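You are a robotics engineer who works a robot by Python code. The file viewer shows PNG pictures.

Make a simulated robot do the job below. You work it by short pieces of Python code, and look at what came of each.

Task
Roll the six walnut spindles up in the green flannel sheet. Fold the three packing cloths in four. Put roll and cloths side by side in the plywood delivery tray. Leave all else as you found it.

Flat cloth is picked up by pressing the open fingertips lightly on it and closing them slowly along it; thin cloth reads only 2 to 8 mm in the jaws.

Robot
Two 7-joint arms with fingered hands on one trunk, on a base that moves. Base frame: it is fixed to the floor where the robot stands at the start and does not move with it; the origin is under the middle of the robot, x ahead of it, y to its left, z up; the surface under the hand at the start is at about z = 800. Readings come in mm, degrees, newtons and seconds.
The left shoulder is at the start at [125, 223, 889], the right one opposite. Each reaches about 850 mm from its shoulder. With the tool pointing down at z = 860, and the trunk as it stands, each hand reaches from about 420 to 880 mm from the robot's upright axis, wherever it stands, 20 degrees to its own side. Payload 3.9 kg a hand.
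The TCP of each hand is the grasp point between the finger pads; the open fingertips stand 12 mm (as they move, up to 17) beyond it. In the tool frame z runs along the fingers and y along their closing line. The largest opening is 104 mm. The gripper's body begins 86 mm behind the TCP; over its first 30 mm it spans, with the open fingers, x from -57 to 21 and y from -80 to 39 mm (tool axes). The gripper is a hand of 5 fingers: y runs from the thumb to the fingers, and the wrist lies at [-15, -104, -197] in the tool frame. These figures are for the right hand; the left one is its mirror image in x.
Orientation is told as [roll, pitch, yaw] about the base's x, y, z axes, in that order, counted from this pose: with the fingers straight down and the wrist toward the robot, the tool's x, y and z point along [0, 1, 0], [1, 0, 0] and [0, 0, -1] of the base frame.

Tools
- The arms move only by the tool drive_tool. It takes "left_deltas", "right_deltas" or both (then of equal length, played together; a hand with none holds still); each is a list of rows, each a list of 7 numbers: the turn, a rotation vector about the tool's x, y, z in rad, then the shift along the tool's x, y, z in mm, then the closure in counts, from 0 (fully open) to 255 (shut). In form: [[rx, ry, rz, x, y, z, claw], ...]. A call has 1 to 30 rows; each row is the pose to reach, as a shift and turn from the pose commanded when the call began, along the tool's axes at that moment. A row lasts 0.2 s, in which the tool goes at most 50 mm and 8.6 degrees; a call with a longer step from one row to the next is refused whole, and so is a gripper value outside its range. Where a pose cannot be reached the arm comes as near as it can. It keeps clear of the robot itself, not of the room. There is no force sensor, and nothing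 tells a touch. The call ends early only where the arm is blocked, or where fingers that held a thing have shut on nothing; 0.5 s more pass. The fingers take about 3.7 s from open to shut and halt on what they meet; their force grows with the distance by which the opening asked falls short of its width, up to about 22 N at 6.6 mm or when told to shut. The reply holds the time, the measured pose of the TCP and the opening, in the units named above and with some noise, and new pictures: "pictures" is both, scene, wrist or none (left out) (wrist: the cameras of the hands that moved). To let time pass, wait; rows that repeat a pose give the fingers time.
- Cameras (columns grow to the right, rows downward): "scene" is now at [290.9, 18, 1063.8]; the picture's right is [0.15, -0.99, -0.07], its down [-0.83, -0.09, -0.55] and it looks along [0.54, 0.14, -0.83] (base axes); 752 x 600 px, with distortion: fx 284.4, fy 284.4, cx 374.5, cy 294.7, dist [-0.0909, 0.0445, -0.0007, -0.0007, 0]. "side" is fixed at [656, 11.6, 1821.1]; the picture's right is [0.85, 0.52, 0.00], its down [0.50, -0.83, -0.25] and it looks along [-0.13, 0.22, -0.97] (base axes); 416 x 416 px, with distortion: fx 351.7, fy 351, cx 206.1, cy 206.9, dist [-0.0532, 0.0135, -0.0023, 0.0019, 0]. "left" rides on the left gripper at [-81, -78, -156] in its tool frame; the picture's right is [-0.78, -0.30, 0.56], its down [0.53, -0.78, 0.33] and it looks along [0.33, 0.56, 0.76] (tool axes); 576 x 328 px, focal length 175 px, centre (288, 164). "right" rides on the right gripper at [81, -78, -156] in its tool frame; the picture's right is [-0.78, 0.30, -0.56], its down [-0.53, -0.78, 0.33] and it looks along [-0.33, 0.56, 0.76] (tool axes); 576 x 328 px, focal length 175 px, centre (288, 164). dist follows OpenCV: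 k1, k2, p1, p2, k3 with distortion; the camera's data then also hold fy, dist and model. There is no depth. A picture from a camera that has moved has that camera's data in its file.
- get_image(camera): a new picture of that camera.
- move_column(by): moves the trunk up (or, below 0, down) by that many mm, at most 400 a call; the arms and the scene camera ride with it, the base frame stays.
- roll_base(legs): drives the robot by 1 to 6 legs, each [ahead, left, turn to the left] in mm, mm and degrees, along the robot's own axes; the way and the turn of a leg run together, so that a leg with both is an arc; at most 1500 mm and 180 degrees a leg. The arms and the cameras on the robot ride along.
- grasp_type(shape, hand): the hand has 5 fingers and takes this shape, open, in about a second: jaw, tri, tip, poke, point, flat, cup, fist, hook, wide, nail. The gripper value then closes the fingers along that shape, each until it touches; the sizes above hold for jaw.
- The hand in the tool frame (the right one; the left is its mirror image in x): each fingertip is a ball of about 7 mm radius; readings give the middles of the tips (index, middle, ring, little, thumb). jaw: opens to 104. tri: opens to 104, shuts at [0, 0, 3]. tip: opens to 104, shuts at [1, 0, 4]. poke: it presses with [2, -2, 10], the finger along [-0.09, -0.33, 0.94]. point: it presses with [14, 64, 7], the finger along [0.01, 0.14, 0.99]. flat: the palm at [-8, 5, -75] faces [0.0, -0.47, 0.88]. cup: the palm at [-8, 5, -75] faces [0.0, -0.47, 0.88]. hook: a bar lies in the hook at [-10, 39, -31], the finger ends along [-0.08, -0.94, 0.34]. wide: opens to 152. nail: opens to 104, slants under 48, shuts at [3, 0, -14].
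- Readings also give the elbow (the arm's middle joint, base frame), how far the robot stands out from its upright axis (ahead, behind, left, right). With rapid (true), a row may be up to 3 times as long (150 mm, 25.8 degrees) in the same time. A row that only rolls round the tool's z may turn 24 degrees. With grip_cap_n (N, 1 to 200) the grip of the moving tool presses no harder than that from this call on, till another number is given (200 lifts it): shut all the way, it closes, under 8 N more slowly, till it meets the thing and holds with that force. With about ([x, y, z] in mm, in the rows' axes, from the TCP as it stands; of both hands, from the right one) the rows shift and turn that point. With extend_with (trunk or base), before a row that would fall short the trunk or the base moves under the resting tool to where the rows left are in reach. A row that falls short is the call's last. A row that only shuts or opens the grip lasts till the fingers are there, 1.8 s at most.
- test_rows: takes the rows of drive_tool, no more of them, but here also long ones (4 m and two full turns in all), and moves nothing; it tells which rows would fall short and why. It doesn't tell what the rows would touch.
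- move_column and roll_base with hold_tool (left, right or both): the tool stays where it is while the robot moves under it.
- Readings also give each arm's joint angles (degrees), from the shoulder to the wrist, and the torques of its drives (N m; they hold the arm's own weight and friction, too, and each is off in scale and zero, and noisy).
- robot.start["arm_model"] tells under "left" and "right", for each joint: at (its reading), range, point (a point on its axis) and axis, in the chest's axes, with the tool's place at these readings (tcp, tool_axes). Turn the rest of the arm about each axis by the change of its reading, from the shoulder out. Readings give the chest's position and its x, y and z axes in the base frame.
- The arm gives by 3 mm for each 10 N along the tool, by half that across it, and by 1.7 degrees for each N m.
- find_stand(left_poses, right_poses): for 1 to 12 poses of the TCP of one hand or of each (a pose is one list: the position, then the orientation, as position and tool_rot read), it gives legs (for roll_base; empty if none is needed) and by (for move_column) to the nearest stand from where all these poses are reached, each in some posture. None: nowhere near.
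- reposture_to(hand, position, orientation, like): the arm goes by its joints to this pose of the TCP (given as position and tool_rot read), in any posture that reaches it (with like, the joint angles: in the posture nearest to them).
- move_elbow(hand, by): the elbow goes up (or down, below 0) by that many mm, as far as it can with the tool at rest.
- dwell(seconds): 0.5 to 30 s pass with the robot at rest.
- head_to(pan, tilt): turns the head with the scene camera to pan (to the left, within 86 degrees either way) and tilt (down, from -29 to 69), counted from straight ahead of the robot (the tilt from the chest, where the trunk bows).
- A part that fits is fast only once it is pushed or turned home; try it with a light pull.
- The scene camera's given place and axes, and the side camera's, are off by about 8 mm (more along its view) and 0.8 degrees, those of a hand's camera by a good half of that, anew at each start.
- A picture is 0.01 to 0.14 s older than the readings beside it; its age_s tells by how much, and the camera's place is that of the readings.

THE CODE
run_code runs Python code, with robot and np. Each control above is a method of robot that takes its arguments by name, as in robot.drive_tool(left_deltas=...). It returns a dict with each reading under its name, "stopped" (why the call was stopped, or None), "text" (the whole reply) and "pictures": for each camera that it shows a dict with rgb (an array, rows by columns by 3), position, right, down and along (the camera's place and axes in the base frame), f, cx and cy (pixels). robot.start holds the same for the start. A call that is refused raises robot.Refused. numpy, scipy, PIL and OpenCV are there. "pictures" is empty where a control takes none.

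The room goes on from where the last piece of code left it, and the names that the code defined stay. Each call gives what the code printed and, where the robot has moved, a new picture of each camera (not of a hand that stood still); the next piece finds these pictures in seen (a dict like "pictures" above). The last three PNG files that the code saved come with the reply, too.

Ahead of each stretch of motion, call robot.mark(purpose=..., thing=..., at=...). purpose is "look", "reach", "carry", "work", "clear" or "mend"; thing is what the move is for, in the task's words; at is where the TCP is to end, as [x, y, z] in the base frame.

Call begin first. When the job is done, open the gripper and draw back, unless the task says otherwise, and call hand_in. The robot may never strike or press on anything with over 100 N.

Request:
begin()

```text
The code runs in /workdir/runs/start0.
t: 0.0
left_position: [434.7, 421.4, 963.2]
left_tool_rot: [0.0, 0.1, 0.2]
left_opening: 103.7
left_shape: jaw
left_fingertips: [[-6.3, 57.9, 3.3], [10.9, 59.1, 3.3], [28.2, 59.9, 0.1], [43.2, 57.4, -19.3], [0.3, -58.7, 2.4]]
left_joint angles: [154.4, 83.1, -75.6, 108.7, 96.0, -106.6, 26.6]
left_joint torques: [6.46, -7.88, 4.83, -2.11, -0.38, 0.76, 0.05]
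left_elbow: [167.0, 546.0, 931.0]
right_position: [526.4, -68.3, 990.2]
right_tool_rot: [0.1, 0.1, -0.1]
right_opening: 103.7
right_shape: jaw
right_fingertips: [[5.7, 57.6, 3.6], [-11.3, 58.8, 4.1], [-28.4, 58.9, -0.5], [-43.3, 57.3, -19.4], [0.2, -59.5, 2.7]]
right_joint angles: [151.8, 28.0, -79.7, 98.6, -87.9, 100.3, -109.0]
right_joint torques: [18.43, -0.35, 4.88, -5.09, -0.75, -0.28, -0.11]
right_elbow: [359.0, -359.0, 1075.0]
trunk travel left (down, up): [-45.0, 346.0]
robot x, y, heading: [-3.1, 0.5, -0.0]
stands out: [600.0, 460.0, 610.0, 420.0]
chest position: [91.1, 1.4, 905.0]
chest axes: [[0.9114, -0.0006, -0.4114], [0.0, 1.0, -0.0015], [0.4114, 0.0014, 0.9114]]
head pan, tilt: [9.6, 32.6]
at 0 s; pictures: scene, right, left, side
```

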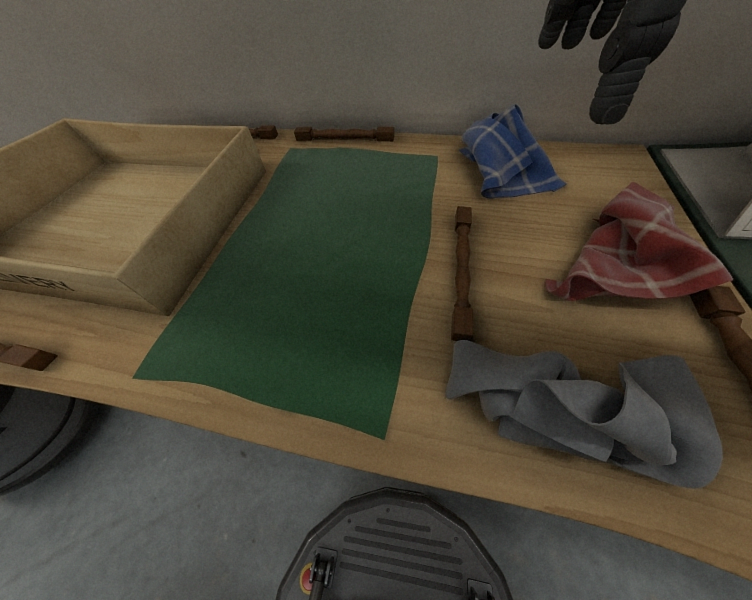

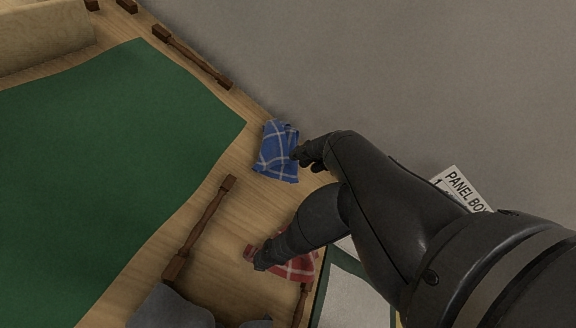

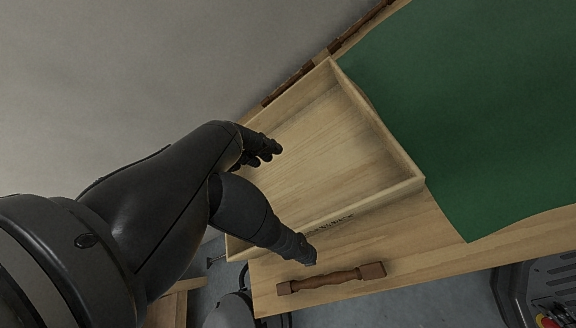

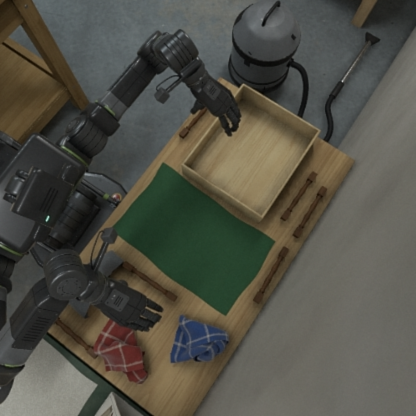

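```python
import numpy as np, cv2, json
from PIL import Image
s=robot.start
print(s.keys())
for k,v in s['pictures'].items():
    print(k,{a:(b if a!='rgb' else b.shape) for a,b in v.items()})
print(s['arm_model'])
print([m for m in dir(robot) if not m.startswith('_')])
im=s['pictures']['side']['rgb']
Image.fromarray(im).resize((1248,1248),Image.LANCZOS).save('side.png')
im=s['pictures']['scene']['rgb']
Image.fromarray(im).resize((1504,1200),Image.LANCZOS).save('scene.png')
```

```text
dict_keys(['stopped', 'text', 't', 'left_position', 'left_tool_rot', 'left_opening', 'left_shape', 'left_fingertips', 'left_joint angles', 'left_joint torques', 'left_elbow', 'right_position', 'right_tool_rot', 'right_opening', 'right_shape', 'right_fingertips', 'right_joint angles', 'right_joint torques', 'right_elbow', 'trunk travel left (down, up)', 'robot x, y, heading', 'stands out', 'chest position', 'chest axes', 'head pan, tilt', 'pictures', 'arm_model'])
scene {'position': array([ 290.9,   18. , 1063.8]), 'right': array([ 0.1524, -0.986 , -0.0673]), 'down': array([-0.8304, -0.0909, -0.5497]), 'along': array([ 0.5359,  0.1397, -0.8327]), 'f': 284.4, 'cx': 374.5, 'cy': 294.7, 'fy': 284.4, 'dist': array([-0.0909,  0.0445, -0.0007, -0.0007,  0.    ]), 'model': 'radial', 'age_s': 0.043, 'rgb': (600, 752, 3)}
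right {'position': array([ 448.6,   13.3, 1146. ]), 'right': array([ 0.2951, -0.7764,  0.5569]), 'down': array([-0.7775, -0.5339, -0.3324]), 'along': array([ 0.5554, -0.3348, -0.7612]), 'f': 174.8, 'cx': 288.0, 'cy': 164.0, 'age_s': 0.046, 'rgb': (328, 576, 3)}
left {'position': array([ 357.7,  339.5, 1117.8]), 'right': array([-0.2929, -0.7785, -0.5552]), 'down': array([-0.7791,  0.5309, -0.3334]), 'along': array([ 0.5543,  0.3349, -0.762 ]), 'f': 174.8, 'cx': 288.0, 'cy': 164.0, 'age_s': 0.051, 'rgb': (328, 576, 3)}
side {'position': array([ 656. ,   11.6, 1821.1]), 'right': array([0.8548, 0.5189, 0.    ]), 'down': array([ 0.502 , -0.8269, -0.2535]), 'along': array([-0.1316,  0.2167, -0.9673]), 'f': 351.7, 'cx': 206.1, 'cy': 206.9, 'fy': 351.0, 'dist': array([-0.0532,  0.0135, -0.0023,  0.0019,  0.    ]), 'model': 'radial', 'age_s': 0.108, 'rgb': (416, 416, 3)}
{'left': {'at': [154.38, 83.1, -75.55, 108.7, 96.04, -106.55, 26.62], 'range': [[-66.0, 170.0], [-23.0, 147.0], [-147.0, 147.0], [2.0, 144.0], [-164.0, 164.0], [-115.0, 115.0], [-172.0, 172.0]], 'point': [[37.2, 152.2, 0.1], [37.2, 221.7, 0.2], [42.2, 319.3, 11.0], [57.7, 544.5, 55.7], [75.5, 521.0, 150.0], [108.8, 432.7, 332.6], [157.1, 432.9, 306.3]], 'axis': [[0.0006, -1.0, -0.0014], [-0.9029, -0.0011, 0.4299], [-0.051, -0.9926, -0.1099], [0.9808, -0.0291, -0.1927], [-0.1618, 0.4296, -0.8884], [-0.2113, -0.8945, -0.394], [-0.8779, -0.0036, 0.4788]], 'slides': [False, False, False, False, False, False, False], 'tcp': [285.4, 418.4, 196.1], 'tool_axes': [[-0.0037, 1.0, 0.0007], [0.9107, 0.0031, 0.413], [0.413, 0.0021, -0.9108]]}, 'right': {'at': [151.84, 27.98, -79.72, 98.56, -87.86, 100.32, -108.98], 'range': [[-66.0, 170.0], [-23.0, 147.0], [-147.0, 147.0], [2.0, 144.0], [-164.0, 164.0], [-115.0, 115.0], [-172.0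, 172.0]], 'point': [[37.4, -154.9, -0.4], [37.5, -224.4, -0.4], [78.3, -270.6, 76.1], [174.6, -361.0, 264.6], [182.6, -277.8, 317.4], [181.8, -86.9, 393.7], [230.1, -86.8, 367.4]], 'axis': [[0.0006, -1.0, -0.0014], [0.883, 0.0012, -0.4695], [0.4149, -0.47, 0.7791], [-0.908, -0.1587, 0.3878], [-0.0038, 0.9286, 0.3712], [-0.4525, 0.3294, -0.8287], [0.878, 0.002, -0.4787]], 'slides': [False, False, False, False, False, False, False], 'tcp': [358.4, -71.3, 257.3], 'tool_axes': [[0.0003, 1.0, 0.0048], [0.9107, -0.0023, 0.4131], [0.4131, 0.0042, -0.9107]]}}
['Refused', 'start']
at 0 s; pictures: side.png, scene.png
```

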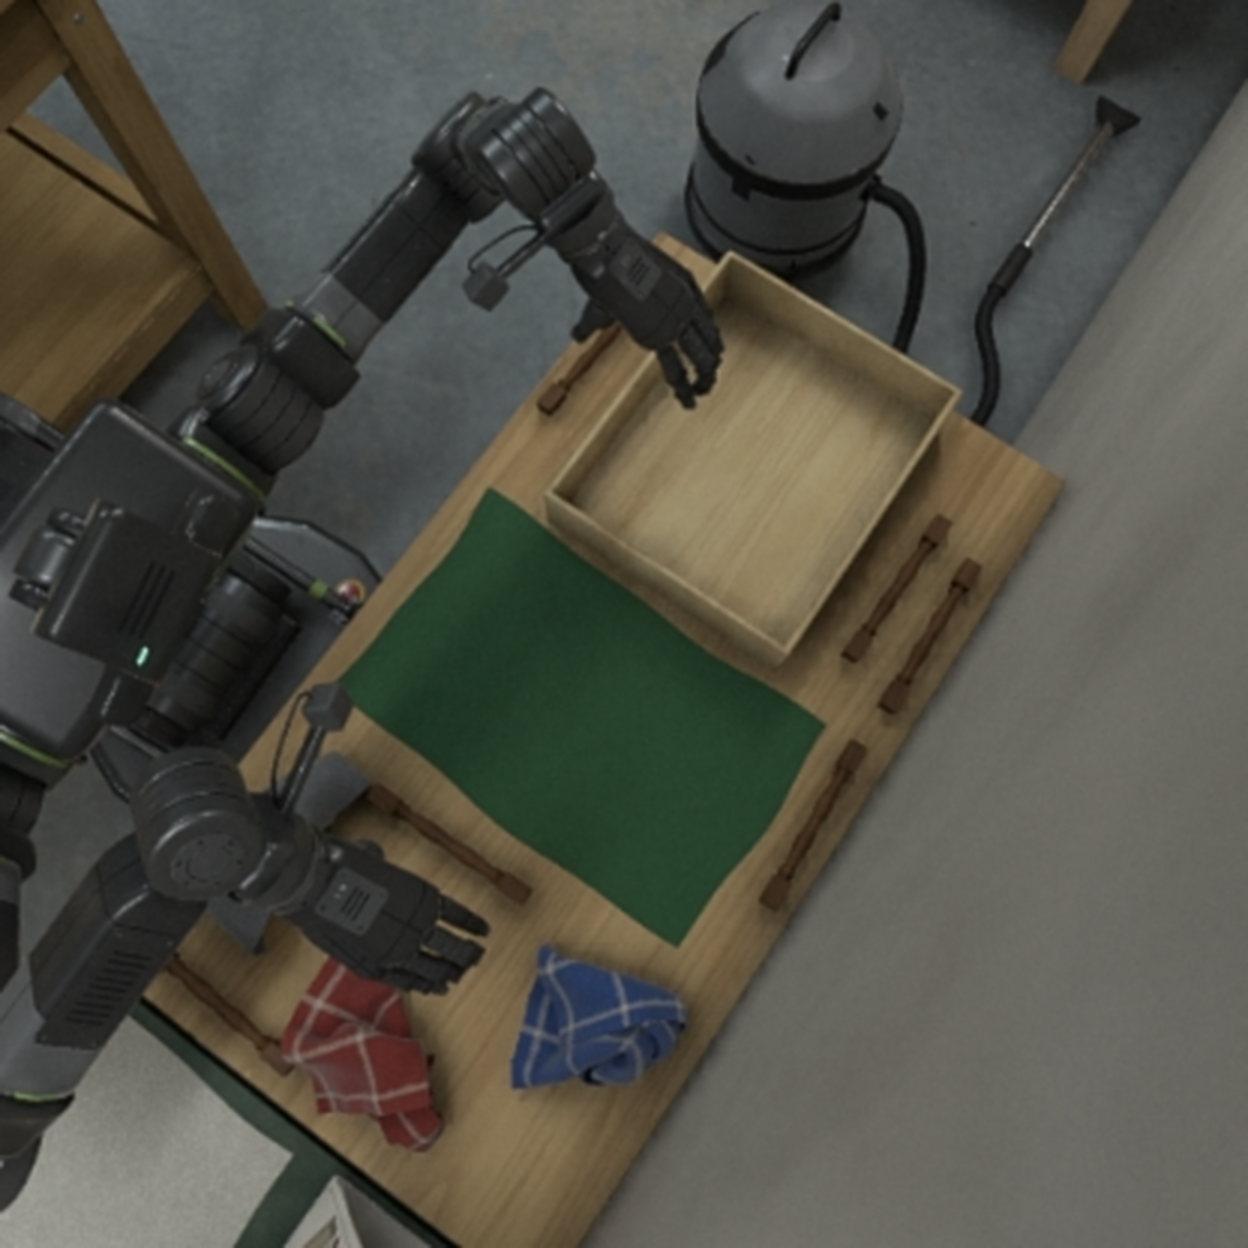

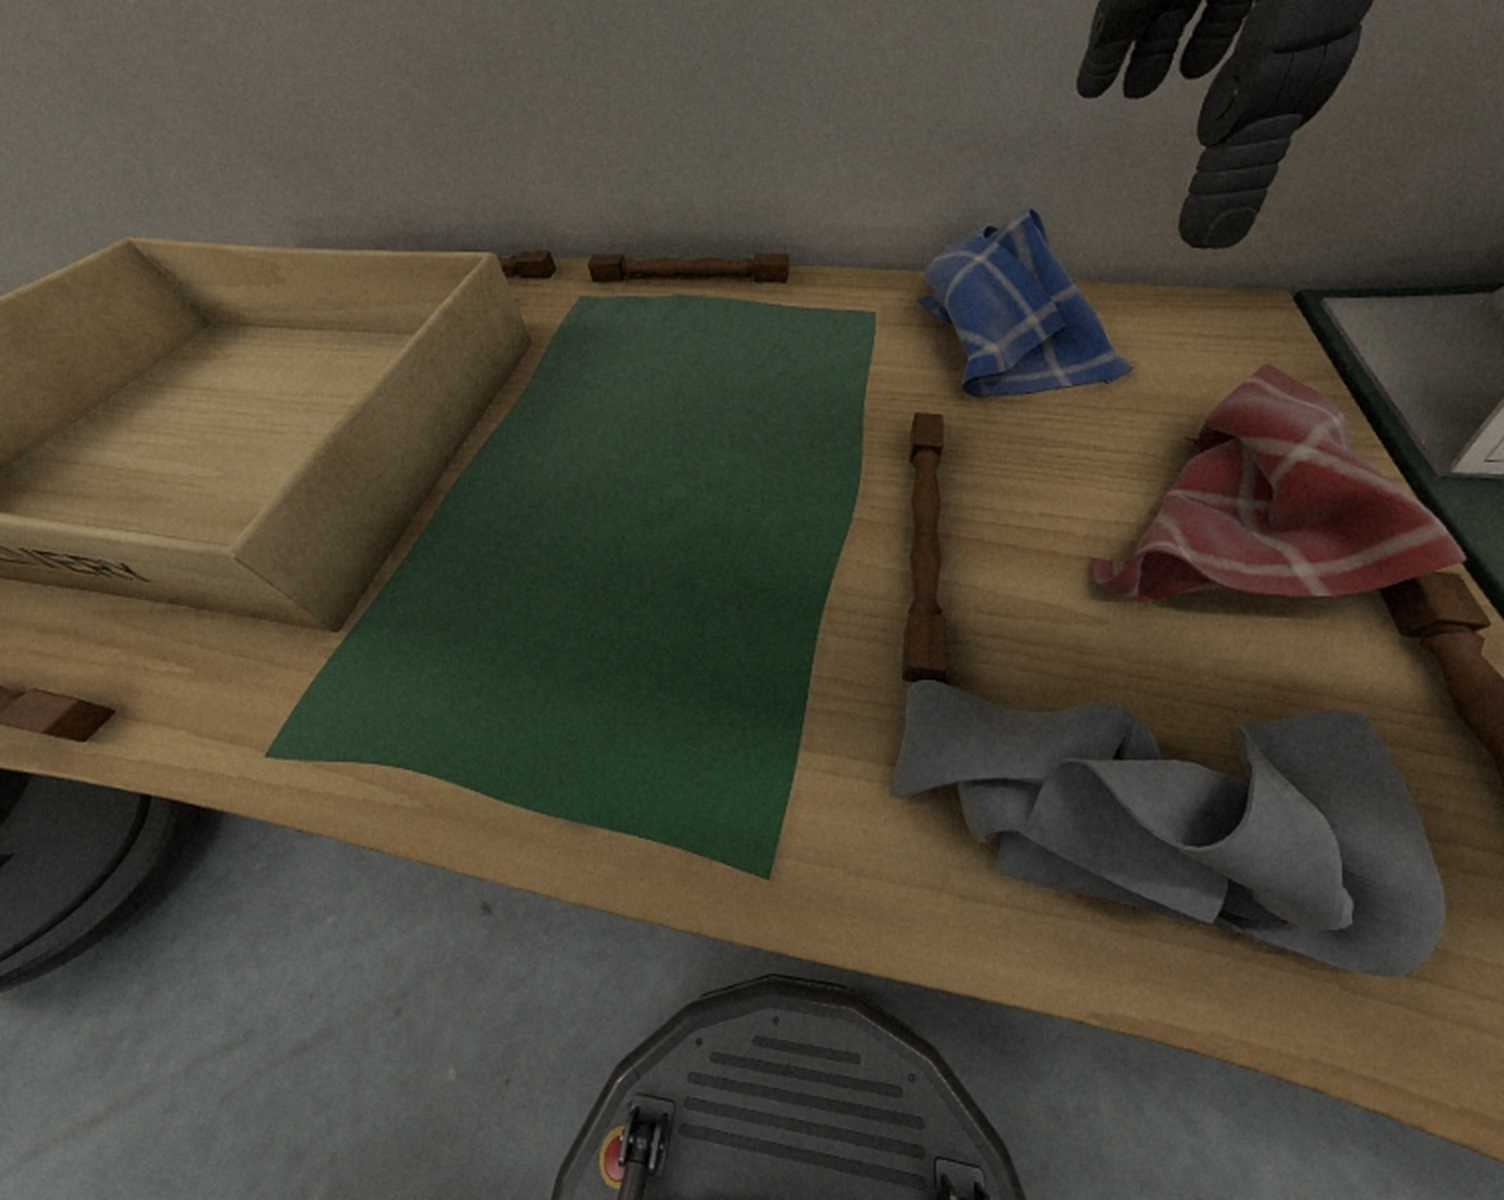

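```python
from scipy.spatial.transform import Rotation as Rot, Slerp
from PIL import ImageDraw
def camK(c):
    return np.array([[c['f'],0,c['cx']],[0,c.get('fy',c['f']),c['cy']],[0,0,1.]])
def camR(c):
    return np.array([c['right'],c['down'],c['along']],float)
def proj(c,P):
    P=np.asarray(P,float); sh=P.shape[:-1]
    Q=(P.reshape(-1,3)-c['position'])@camR(c).T
    z=np.maximum(Q[:,2],1e-3)
    x=Q[:,0]/z;y=Q[:,1]/z
    if 'dist' in c and c['dist'] is not None:
        k1,k2,p1,p2,k3=c['dist'];r2=x*x+y*y
        rad=1+k1*r2+k2*r2**2+k3*r2**3
        x,y=x*rad+2*p1*x*y+p2*(r2+2*x*x), y*rad+p1*(r2+2*y*y)+2*p2*x*y
    u=c['f']*x+c['cx'];v=c.get('fy',c['f'])*y+c['cy']
    u[Q[:,2]<=1]=-1e4
    return np.stack([u,v],-1).reshape(sh+(2,))
def ray(c,uv):
    uv=np.asarray(uv,float).reshape(-1,1,2)
    d=c.get('dist'); d=np.zeros(5) if d is None else np.asarray(d,float)
    n=cv2.undistortPointsIter(uv,camK(c),d,None,None,(cv2.TERM_CRITERIA_COUNT|cv2.TERM_CRITERIA_EPS,100,1e-9)).reshape(-1,2)
    v=np.c_[n,np.ones(len(n))]@camR(c)
    return v/np.linalg.norm(v,axis=1,keepdims=True)
def back(c,uv,z=800):
    r=ray(c,uv); t=(z-c['position'][2])/r[:,2]
    P=c['position']+r*t[:,None]
    return P[0] if np.ndim(uv)==1 else P
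def tri(obs):
    A=np.zeros((3,3));b=np.zeros(3);L=[]
    for c,uv in obs:
        d=ray(c,uv)[0];M=np.eye(3)-np.outer(d,d);A+=M;b+=M@c['position'];L.append((M,c['position']))
    p=np.linalg.solve(A,b)
    return p,[round(float(np.linalg.norm(M@(p-o))),1) for M,o in L]
def ortho(c,xr=(250,1000),yr=(-520,720),z=800,sc=1.0,grid=50,gain=1.4,name=None):
    xs=np.arange(xr[1],xr[0],-1/sc);ys=np.arange(yr[1],yr[0],-1/sc)
    X,Y=np.meshgrid(xs,ys,indexing='ij')
    uv=proj(c,np.stack([X,Y,np.full_like(X,z)],-1)).astype(np.float32)
    im=cv2.remap(c['rgb'],uv[...,0],uv[...,1],cv2.INTER_CUBIC)
    im=np.clip(im.astype(float)*gain,0,255).astype(np.uint8)
    I=Image.fromarray(im)
    if grid:
        d=ImageDraw.Draw(I,'RGBA')
        for x in range(int(np.ceil(xr[0]/grid))*grid,int(xr[1]),grid):
            r=(xr[1]-x)*sc;d.line([(0,r),(I.width,r)],fill=(255,255,255,70 if x%100==0 else 35));d.text((2,r-11),str(x),fill=(255,255,0,255))
        for y in range(int(np.ceil(yr[0]/grid))*grid,int(yr[1]),grid):
            r=(yr[1]-y)*sc;d.line([(r,0),(r,I.height)],fill=(255,255,255,70 if y%100==0 else 35));d.text((r+2,2),str(y),fill=(255,255,0,255))
    if name:I.save(name)
    return I
def crop(c,box,sc=3,name='crop.png',gain=1.5,grid=20,pts=None):
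    im=c['rgb'] if isinstance(c,dict) else c
    x0,y0,x1,y1=box
    I=Image.fromarray(np.clip(im[y0:y1,x0:x1].astype(float)*gain,0,255).astype(np.uint8)).resize((int((x1-x0)*sc),int((y1-y0)*sc)),Image.BICUBIC)
    d=ImageDraw.Draw(I,'RGBA')
    if grid:
        for x in range((x0//grid+1)*grid,x1,grid):
            r=(x-x0+.5)*sc;d.line([(r,0),(r,I.height)],fill=(255,255,255,35));d.text((r+2,2),str(x),fill=(255,255,0,255))
        for y in range((y0//grid+1)*grid,y1,grid):
            r=(y-y0+.5)*sc;d.line([(0,r),(I.width,r)],fill=(255,255,255,35));d.text((2,r-11),str(y),fill=(255,255,0,255))
    if pts is not None:
        for u,v in proj(c,np.array(pts,float).reshape(-1,3)):
            a=(u-x0+.5)*sc;b=(v-y0+.5)*sc;d.ellipse([a-3,b-3,a+3,b+3],outline=(255,0,255,255))
    if name:I.save(name)
    return I
P0=robot.start['pictures']
ortho(P0['side'],name='o_side.png');ortho(P0['scene'],name='o_scene.png')
```

```text
at 0 s; pictures: o_side.png, o_scene.png
```

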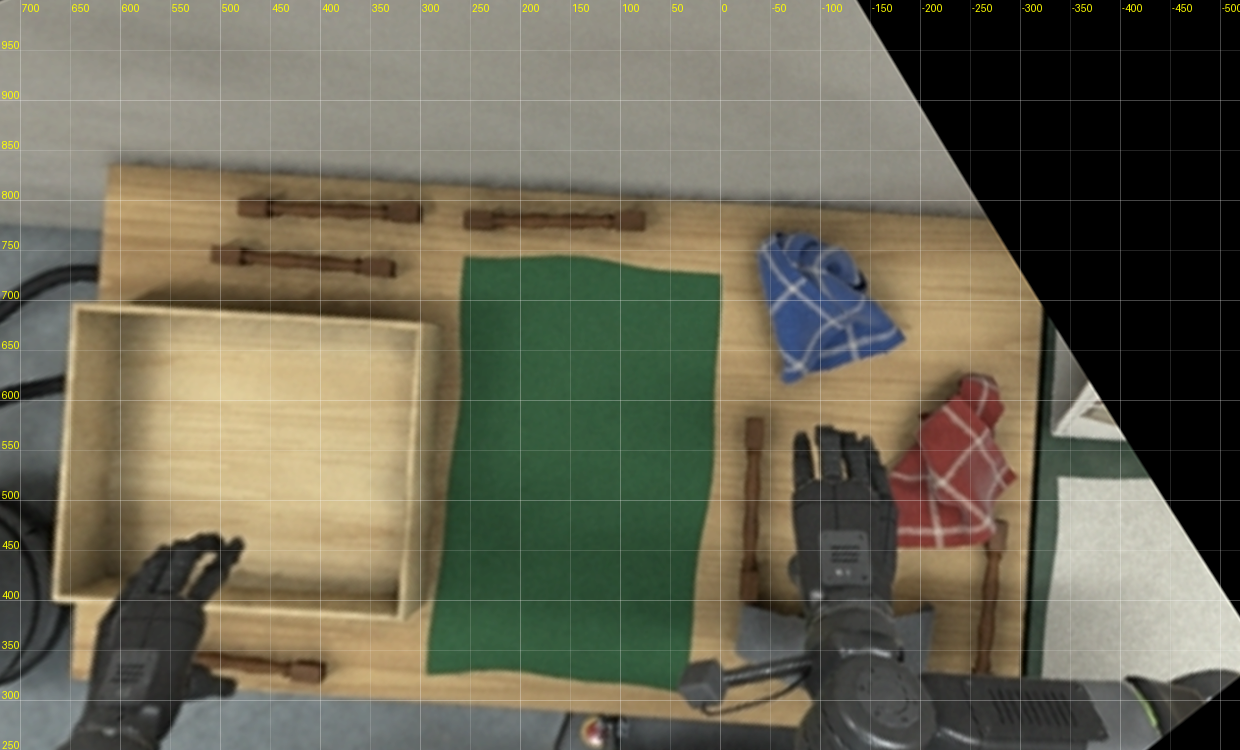

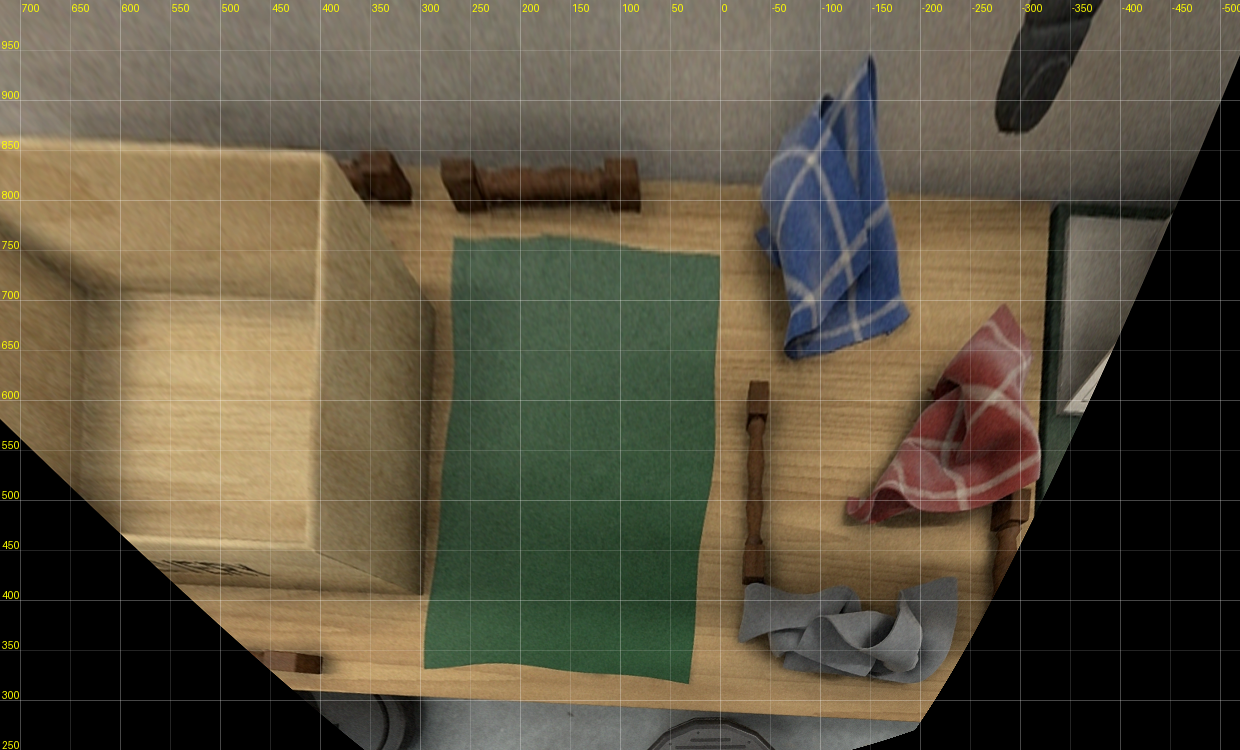

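```python
ortho(P0['left'],name='o_left.png');ortho(P0['right'],name='o_right.png')
crop(P0['scene'],(420,80,752,520),3.2,'c.png')
```

```text
at 0 s; pictures: o_left.png, o_right.png, c.png
```

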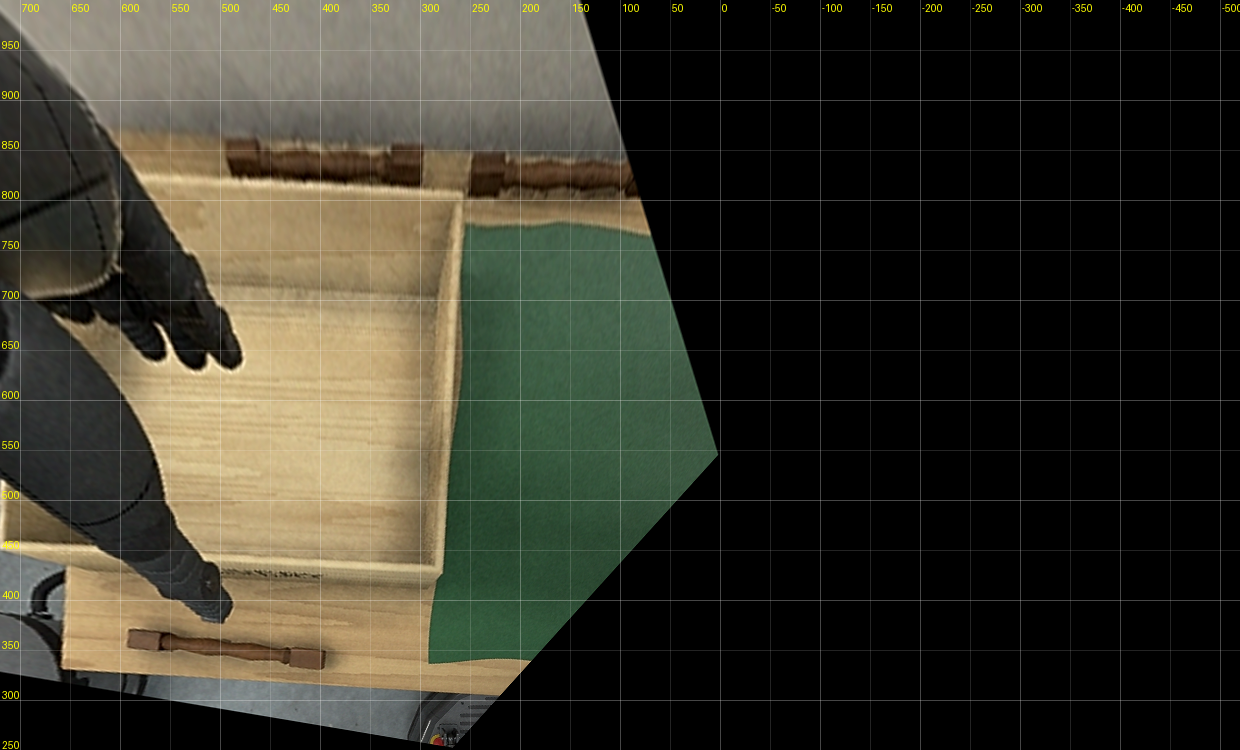

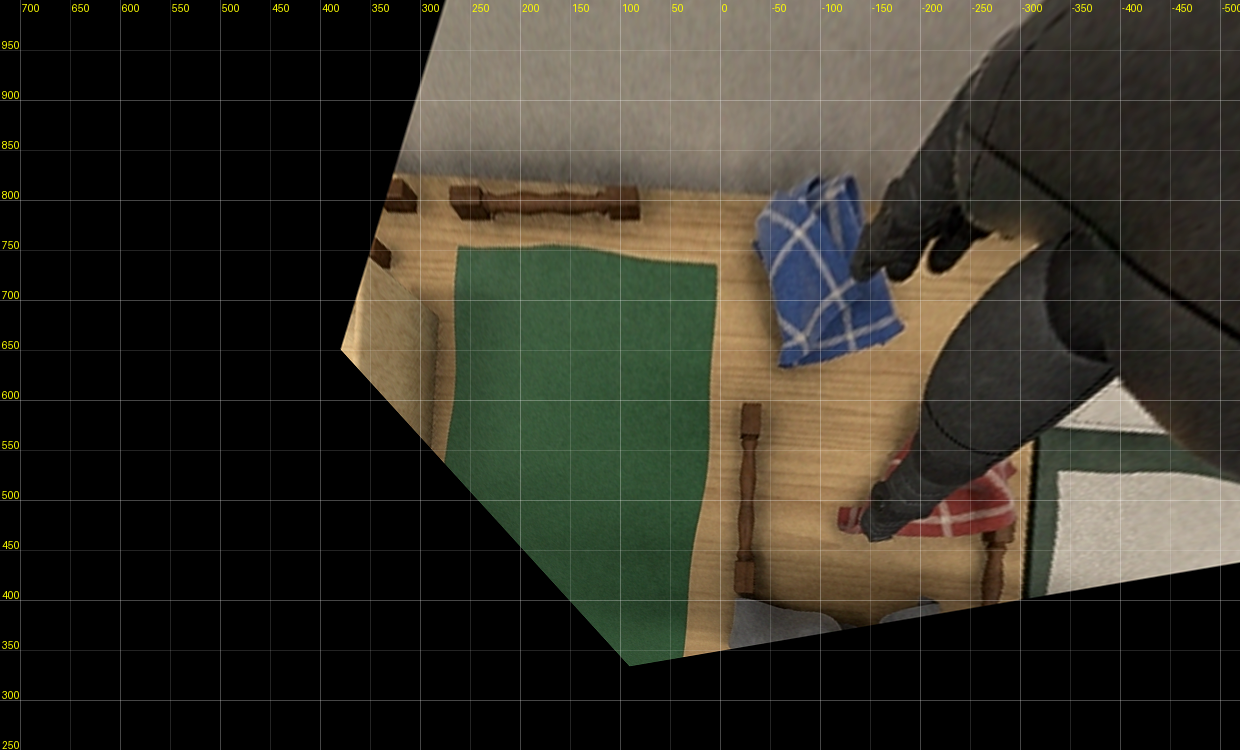

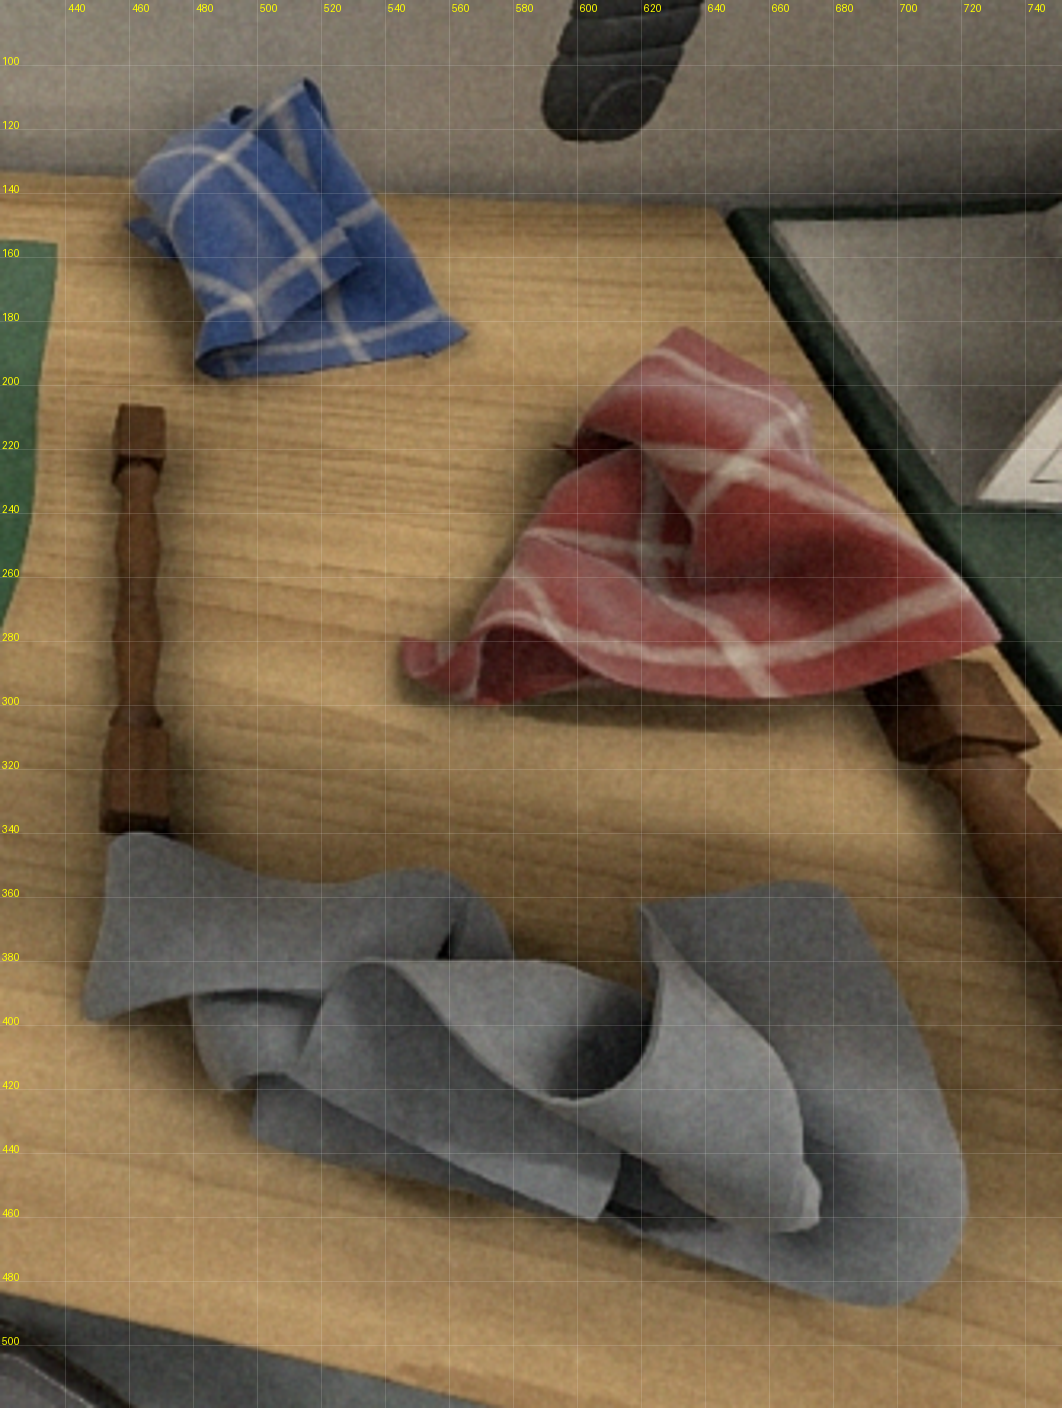

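```python
R0=np.array([[0,1,0],[1,0,0],[0,0,-1.]]).T
def RM(rpy): return Rot.from_euler('xyz',rpy,degrees=True).as_matrix()@R0
def RPY(R): return Rot.from_matrix(R@R0.T).as_euler('xyz',degrees=True)
sd=P0['side']
print('wall floor',back(sd,[[1248/3-.33,65/3-.33],[1012/3-.33,445/3-.33]],0))
print('table far',back(sd,[[1062/3-.33,480/3-.33],[580/3-.33,1245/3-.33]],800))
print('bench leg',back(sd,[[255/3,325/3],[60/3,425/3]],0), back(sd,[[205/3,275/3],[60/3,415/3]],200))
print('vac',back(sd,[[780/3,230/3]],0))
poses_l=[[345,490,812,0,0,0],[740,415,812,0,-15,0],[795,390,812,0,-20,0],[440,150,815,0,0,0],[340,230,812,0,0,-30]]
poses_r=[[785,165,812,0,-20,0],[495,-30,812,0,0,90],[390,-270,812,0,0,90],[440,150,815,0,0,0],[340,70,812,0,0,30]]
r=robot.find_stand(left_poses=poses_l,right_poses=poses_r);print(r['text'])
for p in poses_l: print('L',p,robot.find_stand(left_poses=[p])['text'])
for p in poses_r: print('R',p,robot.find_stand(right_poses=[p])['text'])
```

```text
wall floor [[ 915.2159548  2160.77092944    0.        ]
 [ 860.34316671 1095.34777658    0.        ]]
table far [[ 832.94895102  610.96786157  800.        ]
 [ 782.77532123 -265.30146569  800.        ]]
bench leg [[-5.06169309e+02  5.61081235e+02  0.00000000e+00]
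 [-7.04239259e+02  1.95276192e+02  2.27373675e-13]] [[-515.33767343  534.84265828  200.        ]
 [-566.79460936  189.61773008  200.        ]]
vac [[ 265.25325487 1273.75281803    0.        ]]
legs: [[150.0, 225.0, 0.0]]
by: 300.0
L [345, 490, 812, 0, 0, 0] legs: []
by: 0.0
L [740, 415, 812, 0, -15, 0] legs: [[75.0, 0.0, 0.0]]
by: 0.0
L [795, 390, 812, 0, -20, 0] legs: [[75.0, 0.0, 0.0]]
by: 0.0
L [440, 150, 815, 0, 0, 0] legs: []
by: 0.0
L [340, 230, 812, 0, 0, -30] legs: [[-75.0, 0.0, 0.0]]
by: 0.0
R [785, 165, 812, 0, -20, 0] legs: [[75.0, 150.0, 0.0]]
by: 0.0
R [495, -30, 812, 0, 0, 90] legs: []
by: 0.0
R [390, -270, 812, 0, 0, 90] legs: []
by: 0.0
R [440, 150, 815, 0, 0, 0] legs: []
by: 0.0
R [340, 70, 812, 0, 0, 30] legs: []
by: 0.0
at 0 s; pictures: scene, side
```

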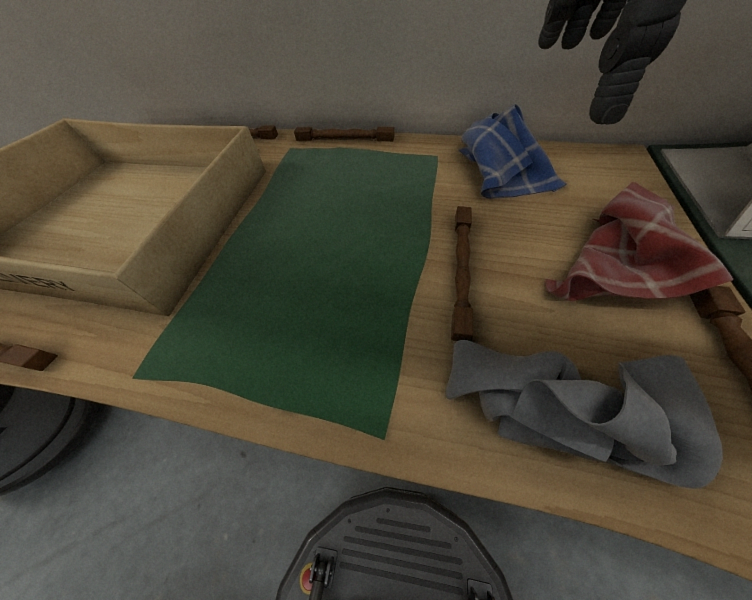

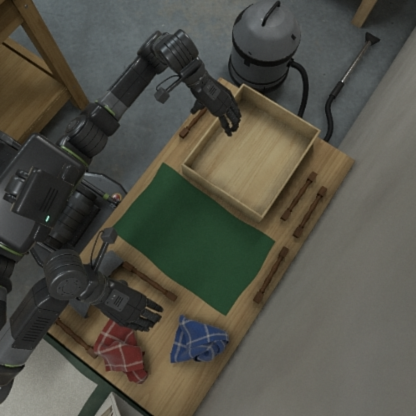

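```python
AM=robot.start['arm_model']
def rotm(a,t):
    K=np.array([[0,-a[2],a[1]],[a[2],0,-a[0]],[-a[1],a[0],0]])
    return np.eye(3)+np.sin(t)*K+(1-np.cos(t))*K@K
_M={h:dict(at=np.array(AM[h]['at']),pt=np.array(AM[h]['point']),ax=np.array(AM[h]['axis'])/np.linalg.norm(AM[h]['axis'],axis=1,keepdims=True),rg=np.array(AM[h]['range']),tcp=np.array(AM[h]['tcp']),T=Rot.from_matrix(np.array(AM[h]['tool_axes']).T).as_matrix()) for h in('left','right')}
def fk(h,q,chest):
    m=_M[h];R=chest[1].copy();t=chest[0].copy();pts=[];axs=[]
    d=np.radians(np.asarray(q)-m['at'])
    for i in range(7):
        pts.append(R@m['pt'][i]+t);axs.append(R@m['ax'][i])
        Ri=rotm(m['ax'][i],d[i]);t=t+R@(m['pt'][i]-Ri@m['pt'][i]);R=R@Ri
    return R@m['tcp']+t,R@m['T'],np.array(pts),np.array(axs)
def chest_of(s): return np.array(s['chest position'],float),np.array(s['chest axes'],float).T
def ik(h,p,R,q0,chest,n=60,mg=3):
    m=_M[h];q=np.array(q0,float);lo=m['rg'][:,0]+mg;hi=m['rg'][:,1]-mg
    for it in range(n):
        pp,RR,pts,axs=fk(h,q,chest)
        e=np.r_[(p-pp)/300,Rot.from_matrix(R@RR.T).as_rotvec()]
        if np.linalg.norm(e)<5e-4:break
        J=np.c_[np.cross(axs,pp-pts)/300,axs].T
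        act=np.ones(7)
        for _ in range(3):
            Ja=J*act
            dq=np.degrees(Ja.T@np.linalg.solve(Ja@Ja.T+1e-3*np.eye(6),e))
            bad=((q<=lo)&(dq<0))|((q>=hi)&(dq>0))
            if not bad.any():break
            act[bad]=0
        mx=np.abs(dq).max()
        if mx>15:dq*=15/mx
        q=np.clip(q+dq,lo,hi)
    return q,np.linalg.norm(e[:3])*300,np.degrees(np.linalg.norm(e[3:])),pts
S=robot.start
ch=chest_of(S)
for h in('left','right'):
    p,R,pts,axs=fk(h,S[h+'_joint angles'],ch);print(p.round(),RPY(R).round(1));print(pts.round()); print('wrist in tool',(R.T@(pts[5]-p)).round(),(R.T@(pts[6]-p)).round(),(R.T@axs[6]).round(3))
    print(np.linalg.norm(pts[3]-pts[1]),np.linalg.norm(pts[5]-pts[3]))
for by in (0,):
    for pl,pr in [([[795,390,812,0,-20,0],[740,415,812,0,-15,0],[345,490,812,0,0,0],[440,150,815,0,0,0]],None),
                  ([[795,390,812,0,-20,0],[740,415,812,0,-15,0],[440,150,815,0,0,0]],[[785,165,812,0,-20,0],[440,150,815,0,0,0]]),
                  (None,[[495,-30,812,0,0,90],[390,-270,812,0,0,90],[440,150,815,0,0,0]])]:
        kw={}
        if pl:kw['left_poses']=pl
        if pr:kw['right_poses']=pr
        print(robot.find_stand(**kw)['text'])
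```

```text
[432. 420. 965.] [ 0.1 -0.   0.2]
[[ 125.  154.  890.]
 [ 125.  223.  890.]
 [ 134.  321.  897.]
 [ 167.  546.  931.]
 [ 222.  523. 1010.]
 [ 327.  434. 1163.]
 [ 360.  435. 1119.]]
wrist in tool [  15. -104. -197.] [  15.  -71. -153.] [-0.    -0.602 -0.799]
328.179269768508 302.9423198201337
[524. -70. 992.] [ 0.2 -0.1 -0.1]
[[ 125. -154.  889.]
 [ 125. -223.  890.]
 [ 194. -269.  942.]
 [ 359. -359. 1075.]
 [ 388. -276. 1119.]
 [ 419.  -85. 1189.]
 [ 452.  -85. 1145.]]
wrist in tool [ -15. -104. -197.] [ -15.  -71. -153.] [-0.     0.602  0.799]
328.12979745823225 303.0682807259048
legs: [[0.0, 75.0, 0.0]]
by: 0.0
legs: [[75.0, 150.0, 0.0]]
by: 0.0
legs: []
by: 0.0
at 0 s; pictures: scene, side
```

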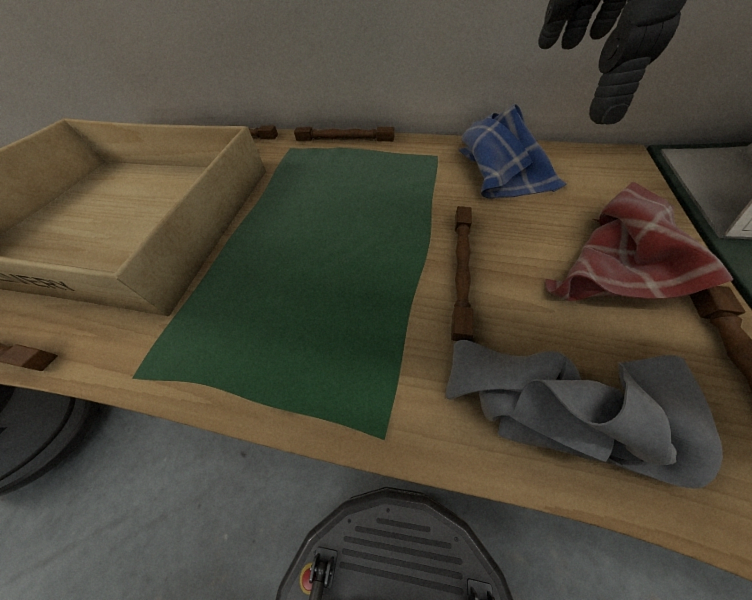

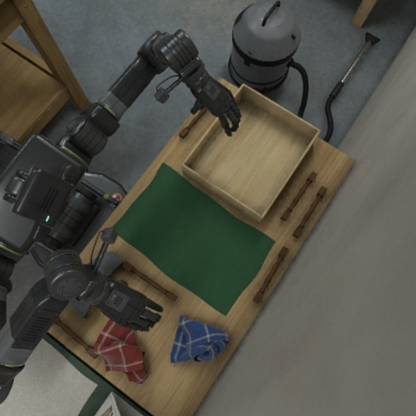

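```python
print('estop',tri([(P0['scene'],(308,577)),(P0['side'],(350/3-.33,595/3-.33))]))
def rowto(p0,Ra,p,R,g):
    return list(Rot.from_matrix(Ra.T@R).as_rotvec())+list(Ra.T@(np.asarray(p,float)-p0))+[int(round(g))]
def trow(h,poses,s=None):
    s=s or S
    p0=np.array(s[h+'_position']);Ra=RM(s[h+'_tool_rot'])
    rows=[rowto(p0,Ra,p[:3],RM(p[3:6]),0) for p in poses]
    return robot.test_rows(**{h+'_deltas':rows})['text']
print(trow('left',[[795,390,900,0,-20,0],[795,390,812,0,-20,0],[795,390,930,0,-20,0],[440,150,900,0,0,0],[440,150,815,0,0,0]]))
print(trow('left',[[345,490,812,0,0,0],[345,490,900,0,0,0],[440,150,900,0,-20,0],[440,150,815,0,-20,0]]))
print(trow('right',[[495,-30,812,0,0,90],[495,-30,900,0,0,90],[440,150,900,0,0,0],[440,150,815,0,0,0],[390,-270,900,0,0,90],[390,-270,812,0,0,90]]))
def mkchest(x,y,z,bow,yaw=0): return np.array([x,y,z],float),Rot.from_euler('yz',[bow,yaw],degrees=True).as_matrix()
rng=np.random.default_rng(0)
def best(h,pose,chest,N=12):
    m=_M[h];out=[]
    for i in range(N):
        q0=m['at']+rng.normal(0,30,7)*(i>0); q0=np.clip(q0,m['rg'][:,0]+5,m['rg'][:,1]-5)
        q,e,a,pts=ik(h,np.array(pose[:3],float),RM(pose[3:]),q0,chest)
        if e<2 and a<1: out.append((np.minimum(q-m['rg'][:,0],m['rg'][:,1]-q).min(),q,pts[3]))
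    if not out:return None
    b=max(out,key=lambda t:t[0]);return round(b[0]),b[1].round().tolist(),b[2].round().tolist()
for c in [ch,mkchest(60,100,1150,10)]:
    for p in poses_l:print('L',p,best('left',p,c))
    for p in poses_r:print('R',p,best('right',p,c))
```

```text
estop (array([ 95.90257307, 170.84966505, 334.17519631]), [3.3, 3.3])
every row is in reach
left fingertips at the last pose, as now bent (base frame): [[497.0, 143.0, 814.0], [498.0, 160.0, 813.0], [499.0, 177.0, 817.0], [496.0, 192.0, 836.0], [380.0, 149.0, 814.0]]
left hand would fall short: row 3, 4 (row 3: joint 4 at its end (1 is at the shoulder); short by 122.0 mm and 7.0 degrees; the last pose is in reach with the trunk moved by 150.0 mm; with extend_with the robot looks for a place from which the rows are in reach)
left fingertips at the last pose, as now bent (base frame): [[495.0, 143.0, 834.0], [496.0, 160.0, 833.0], [495.0, 177.0, 837.0], [486.0, 192.0, 854.0], [384.0, 149.0, 794.0]]
right hand would fall short: row 1, 2, 3, 5, 6 (row 1: joint 7 at its end (1 is at the shoulder); short by 42.0 mm and 20.0 degrees; another posture of the arm reaches the last pose; with extend_with the robot looks for a place from which the rows are in reach)
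right fingertips at the last pose, as now bent (base frame): [[383.0, -213.0, 810.0], [400.0, -212.0, 809.0], [417.0, -212.0, 813.0], [432.0, -214.0, 832.0], [389.0, -330.0, 811.0]]
L [345, 490, 812, 0, 0, 0] (19, [137.0, 119.0, -76.0, 125.0, 96.0, -87.0, 6.0], [-9.0, 518.0, 839.0])
L [740, 415, 812, 0, -15, 0] (57, [113.0, 60.0, -73.0, 78.0, 70.0, -56.0, 20.0], [305.0, 498.0, 893.0])
L [795, 390, 812, 0, -20, 0] (58, [102.0, 49.0, -54.0, 69.0, 57.0, -57.0, 16.0], [351.0, 458.0, 854.0])
L [440, 150, 815, 0, 0, 0] (3, [121.0, 48.0, -65.0, 141.0, 79.0, -106.0, 87.0], [354.0, 455.0, 927.0])
L [340, 230, 812, 0, 0, -30] None
R [785, 165, 812, 0, -20, 0] None
R [495, -30, 812, 0, 0, 90] None
R [390, -270, 812, 0, 0, 90] None
R [440, 150, 815, 0, 0, 0] (15, [145.0, -8.0, -91.0, 101.0, -96.0, 91.0, -71.0], [401.0, -158.0, 1055.0])
R [340, 70, 812, 0, 0, 30] (11, [134.0, 7.0, -74.0, 133.0, -100.0, 95.0, -83.0], [432.0, -243.0, 1004.0])
L [345, 490, 812, 0, 0, 0] (7, [80.0, 107.0, -109.0, 137.0, 27.0, -35.0, 62.0], [19.0, 640.0, 1166.0])
L [740, 415, 812, 0, -15, 0] (61, [79.0, 47.0, -86.0, 73.0, 38.0, -33.0, 54.0], [321.0, 546.0, 1058.0])
L [795, 390, 812, 0, -20, 0] (57, [81.0, 36.0, -90.0, 59.0, 34.0, -26.0, 59.0], [357.0, 500.0, 1055.0])
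L [440, 150, 815, 0, 0, 0] (16, [104.0, 21.0, -123.0, 128.0, 37.0, -80.0, 121.0], [409.0, 423.0, 1153.0])
L [340, 230, 812, 0, 0, -30] None
R [785, 165, 812, 0, -20, 0] (11, [85.0, -12.0, -106.0, 31.0, -148.0, 42.0, -98.0], [402.0, -38.0, 1058.0])
R [495, -30, 812, 0, 0, 90] None
R [390, -270, 812, 0, 0, 90] (9, [121.0, 84.0, -138.0, 104.0, -53.0, 57.0, 89.0], [145.0, -449.0, 1145.0])
R [440, 150, 815, 0, 0, 0] (26, [95.0, 6.0, -111.0, 114.0, -138.0, 89.0, -63.0], [423.0, -140.0, 1106.0])
R [340, 70, 812, 0, 0, 30] None
at 0 s; pictures: scene, side
```

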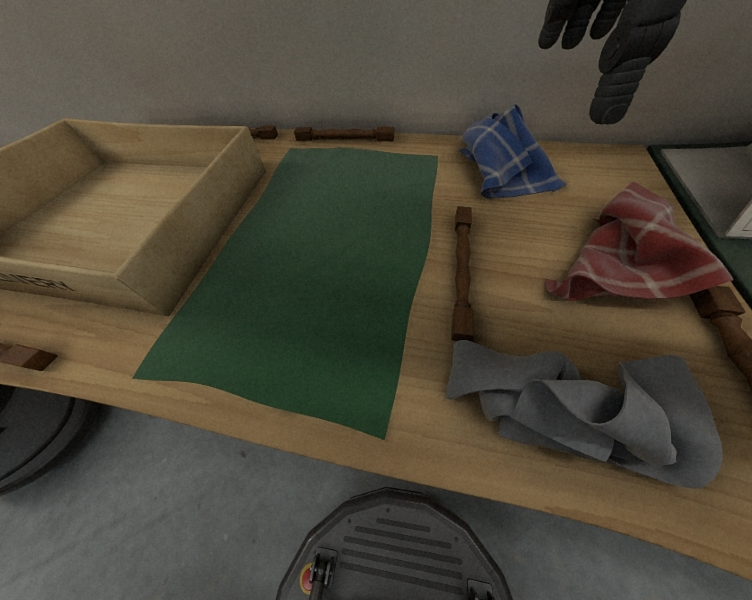

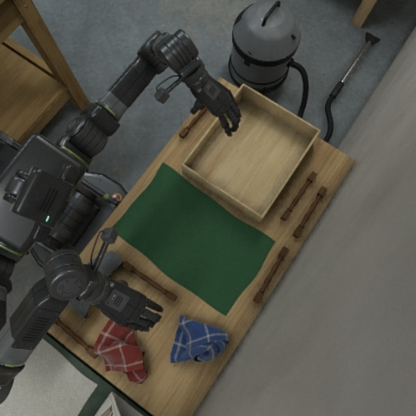

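```python
def snap(cam,n=4):
    cs=[robot.get_image(camera=cam)['pictures'][cam] for i in range(n)]
    c=dict(cs[-1]);c['rgb']=np.mean([k['rgb'] for k in cs],0).round().astype(np.uint8)
    for k in('position','right','down','along'):c[k]=np.mean([x[k] for x in cs],0)
    return c
A0={k:snap(k,5) for k in('scene','side','left','right')}
def show(s,hs=('left','right')):
    print('t',s['t'],'stopped',s['stopped'])
    for h in hs: print(h,s[h+'_position'],s[h+'_tool_rot'],'open',s[h+'_opening'],'q',s[h+'_joint angles'],'elb',s[h+'_elbow'])
robot.mark(purpose='reach',thing='walnut spindles (rise to working height)',at=[434.7,421.4,963.2])
S=robot.move_column(by=270,hold_tool='both')
print(S['text'])
```

```text
t: 4.5
left_position: [434.5, 421.7, 962.1]
left_tool_rot: [-0.1, 0.2, 0.1]
left_opening: 103.7
left_shape: jaw
left_fingertips: [[-6.3, 57.9, 3.3], [10.9, 59.1, 3.3], [28.2, 59.9, 0.1], [43.2, 57.4, -19.3], [0.3, -58.7, 2.4]]
left_joint angles: [109.7, 87.2, -116.1, 113.4, 67.6, -50.5, 34.7]
left_joint torques: [9.04, -3.35, 7.68, -0.25, -0.31, 0.65, 0.0]
left_elbow: [52.1, 548.9, 1201.0]
right_position: [526.1, -68.7, 988.9]
right_tool_rot: [0.0, 0.2, -0.1]
right_opening: 103.7
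right_shape: jaw
right_fingertips: [[5.7, 57.6, 3.6], [-11.3, 58.8, 4.1], [-28.4, 58.9, -0.5], [-43.3, 57.3, -19.4], [0.2, -59.5, 2.7]]
right_joint angles: [103.6, 27.7, -107.7, 102.2, -119.6, 68.1, -96.1]
right_joint torques: [25.03, 0.14, 6.31, -1.79, -0.69, -0.03, -0.06]
right_elbow: [310.0, -359.0, 1256.0]
trunk travel left (down, up): [-315.0, 76.0]
robot x, y, heading: [-3.1, 0.5, -0.0]
stands out: [600.0, 360.0, 620.0, 420.0]
chest position: [-22.2, 1.9, 1199.3]
chest axes: [[0.9997, 0.0, -0.0242], [0.0, 1.0, -0.0015], [0.0242, 0.0015, 0.9997]]
head pan, tilt: [9.6, 32.6]
at 5 s; pictures: scene, side
```

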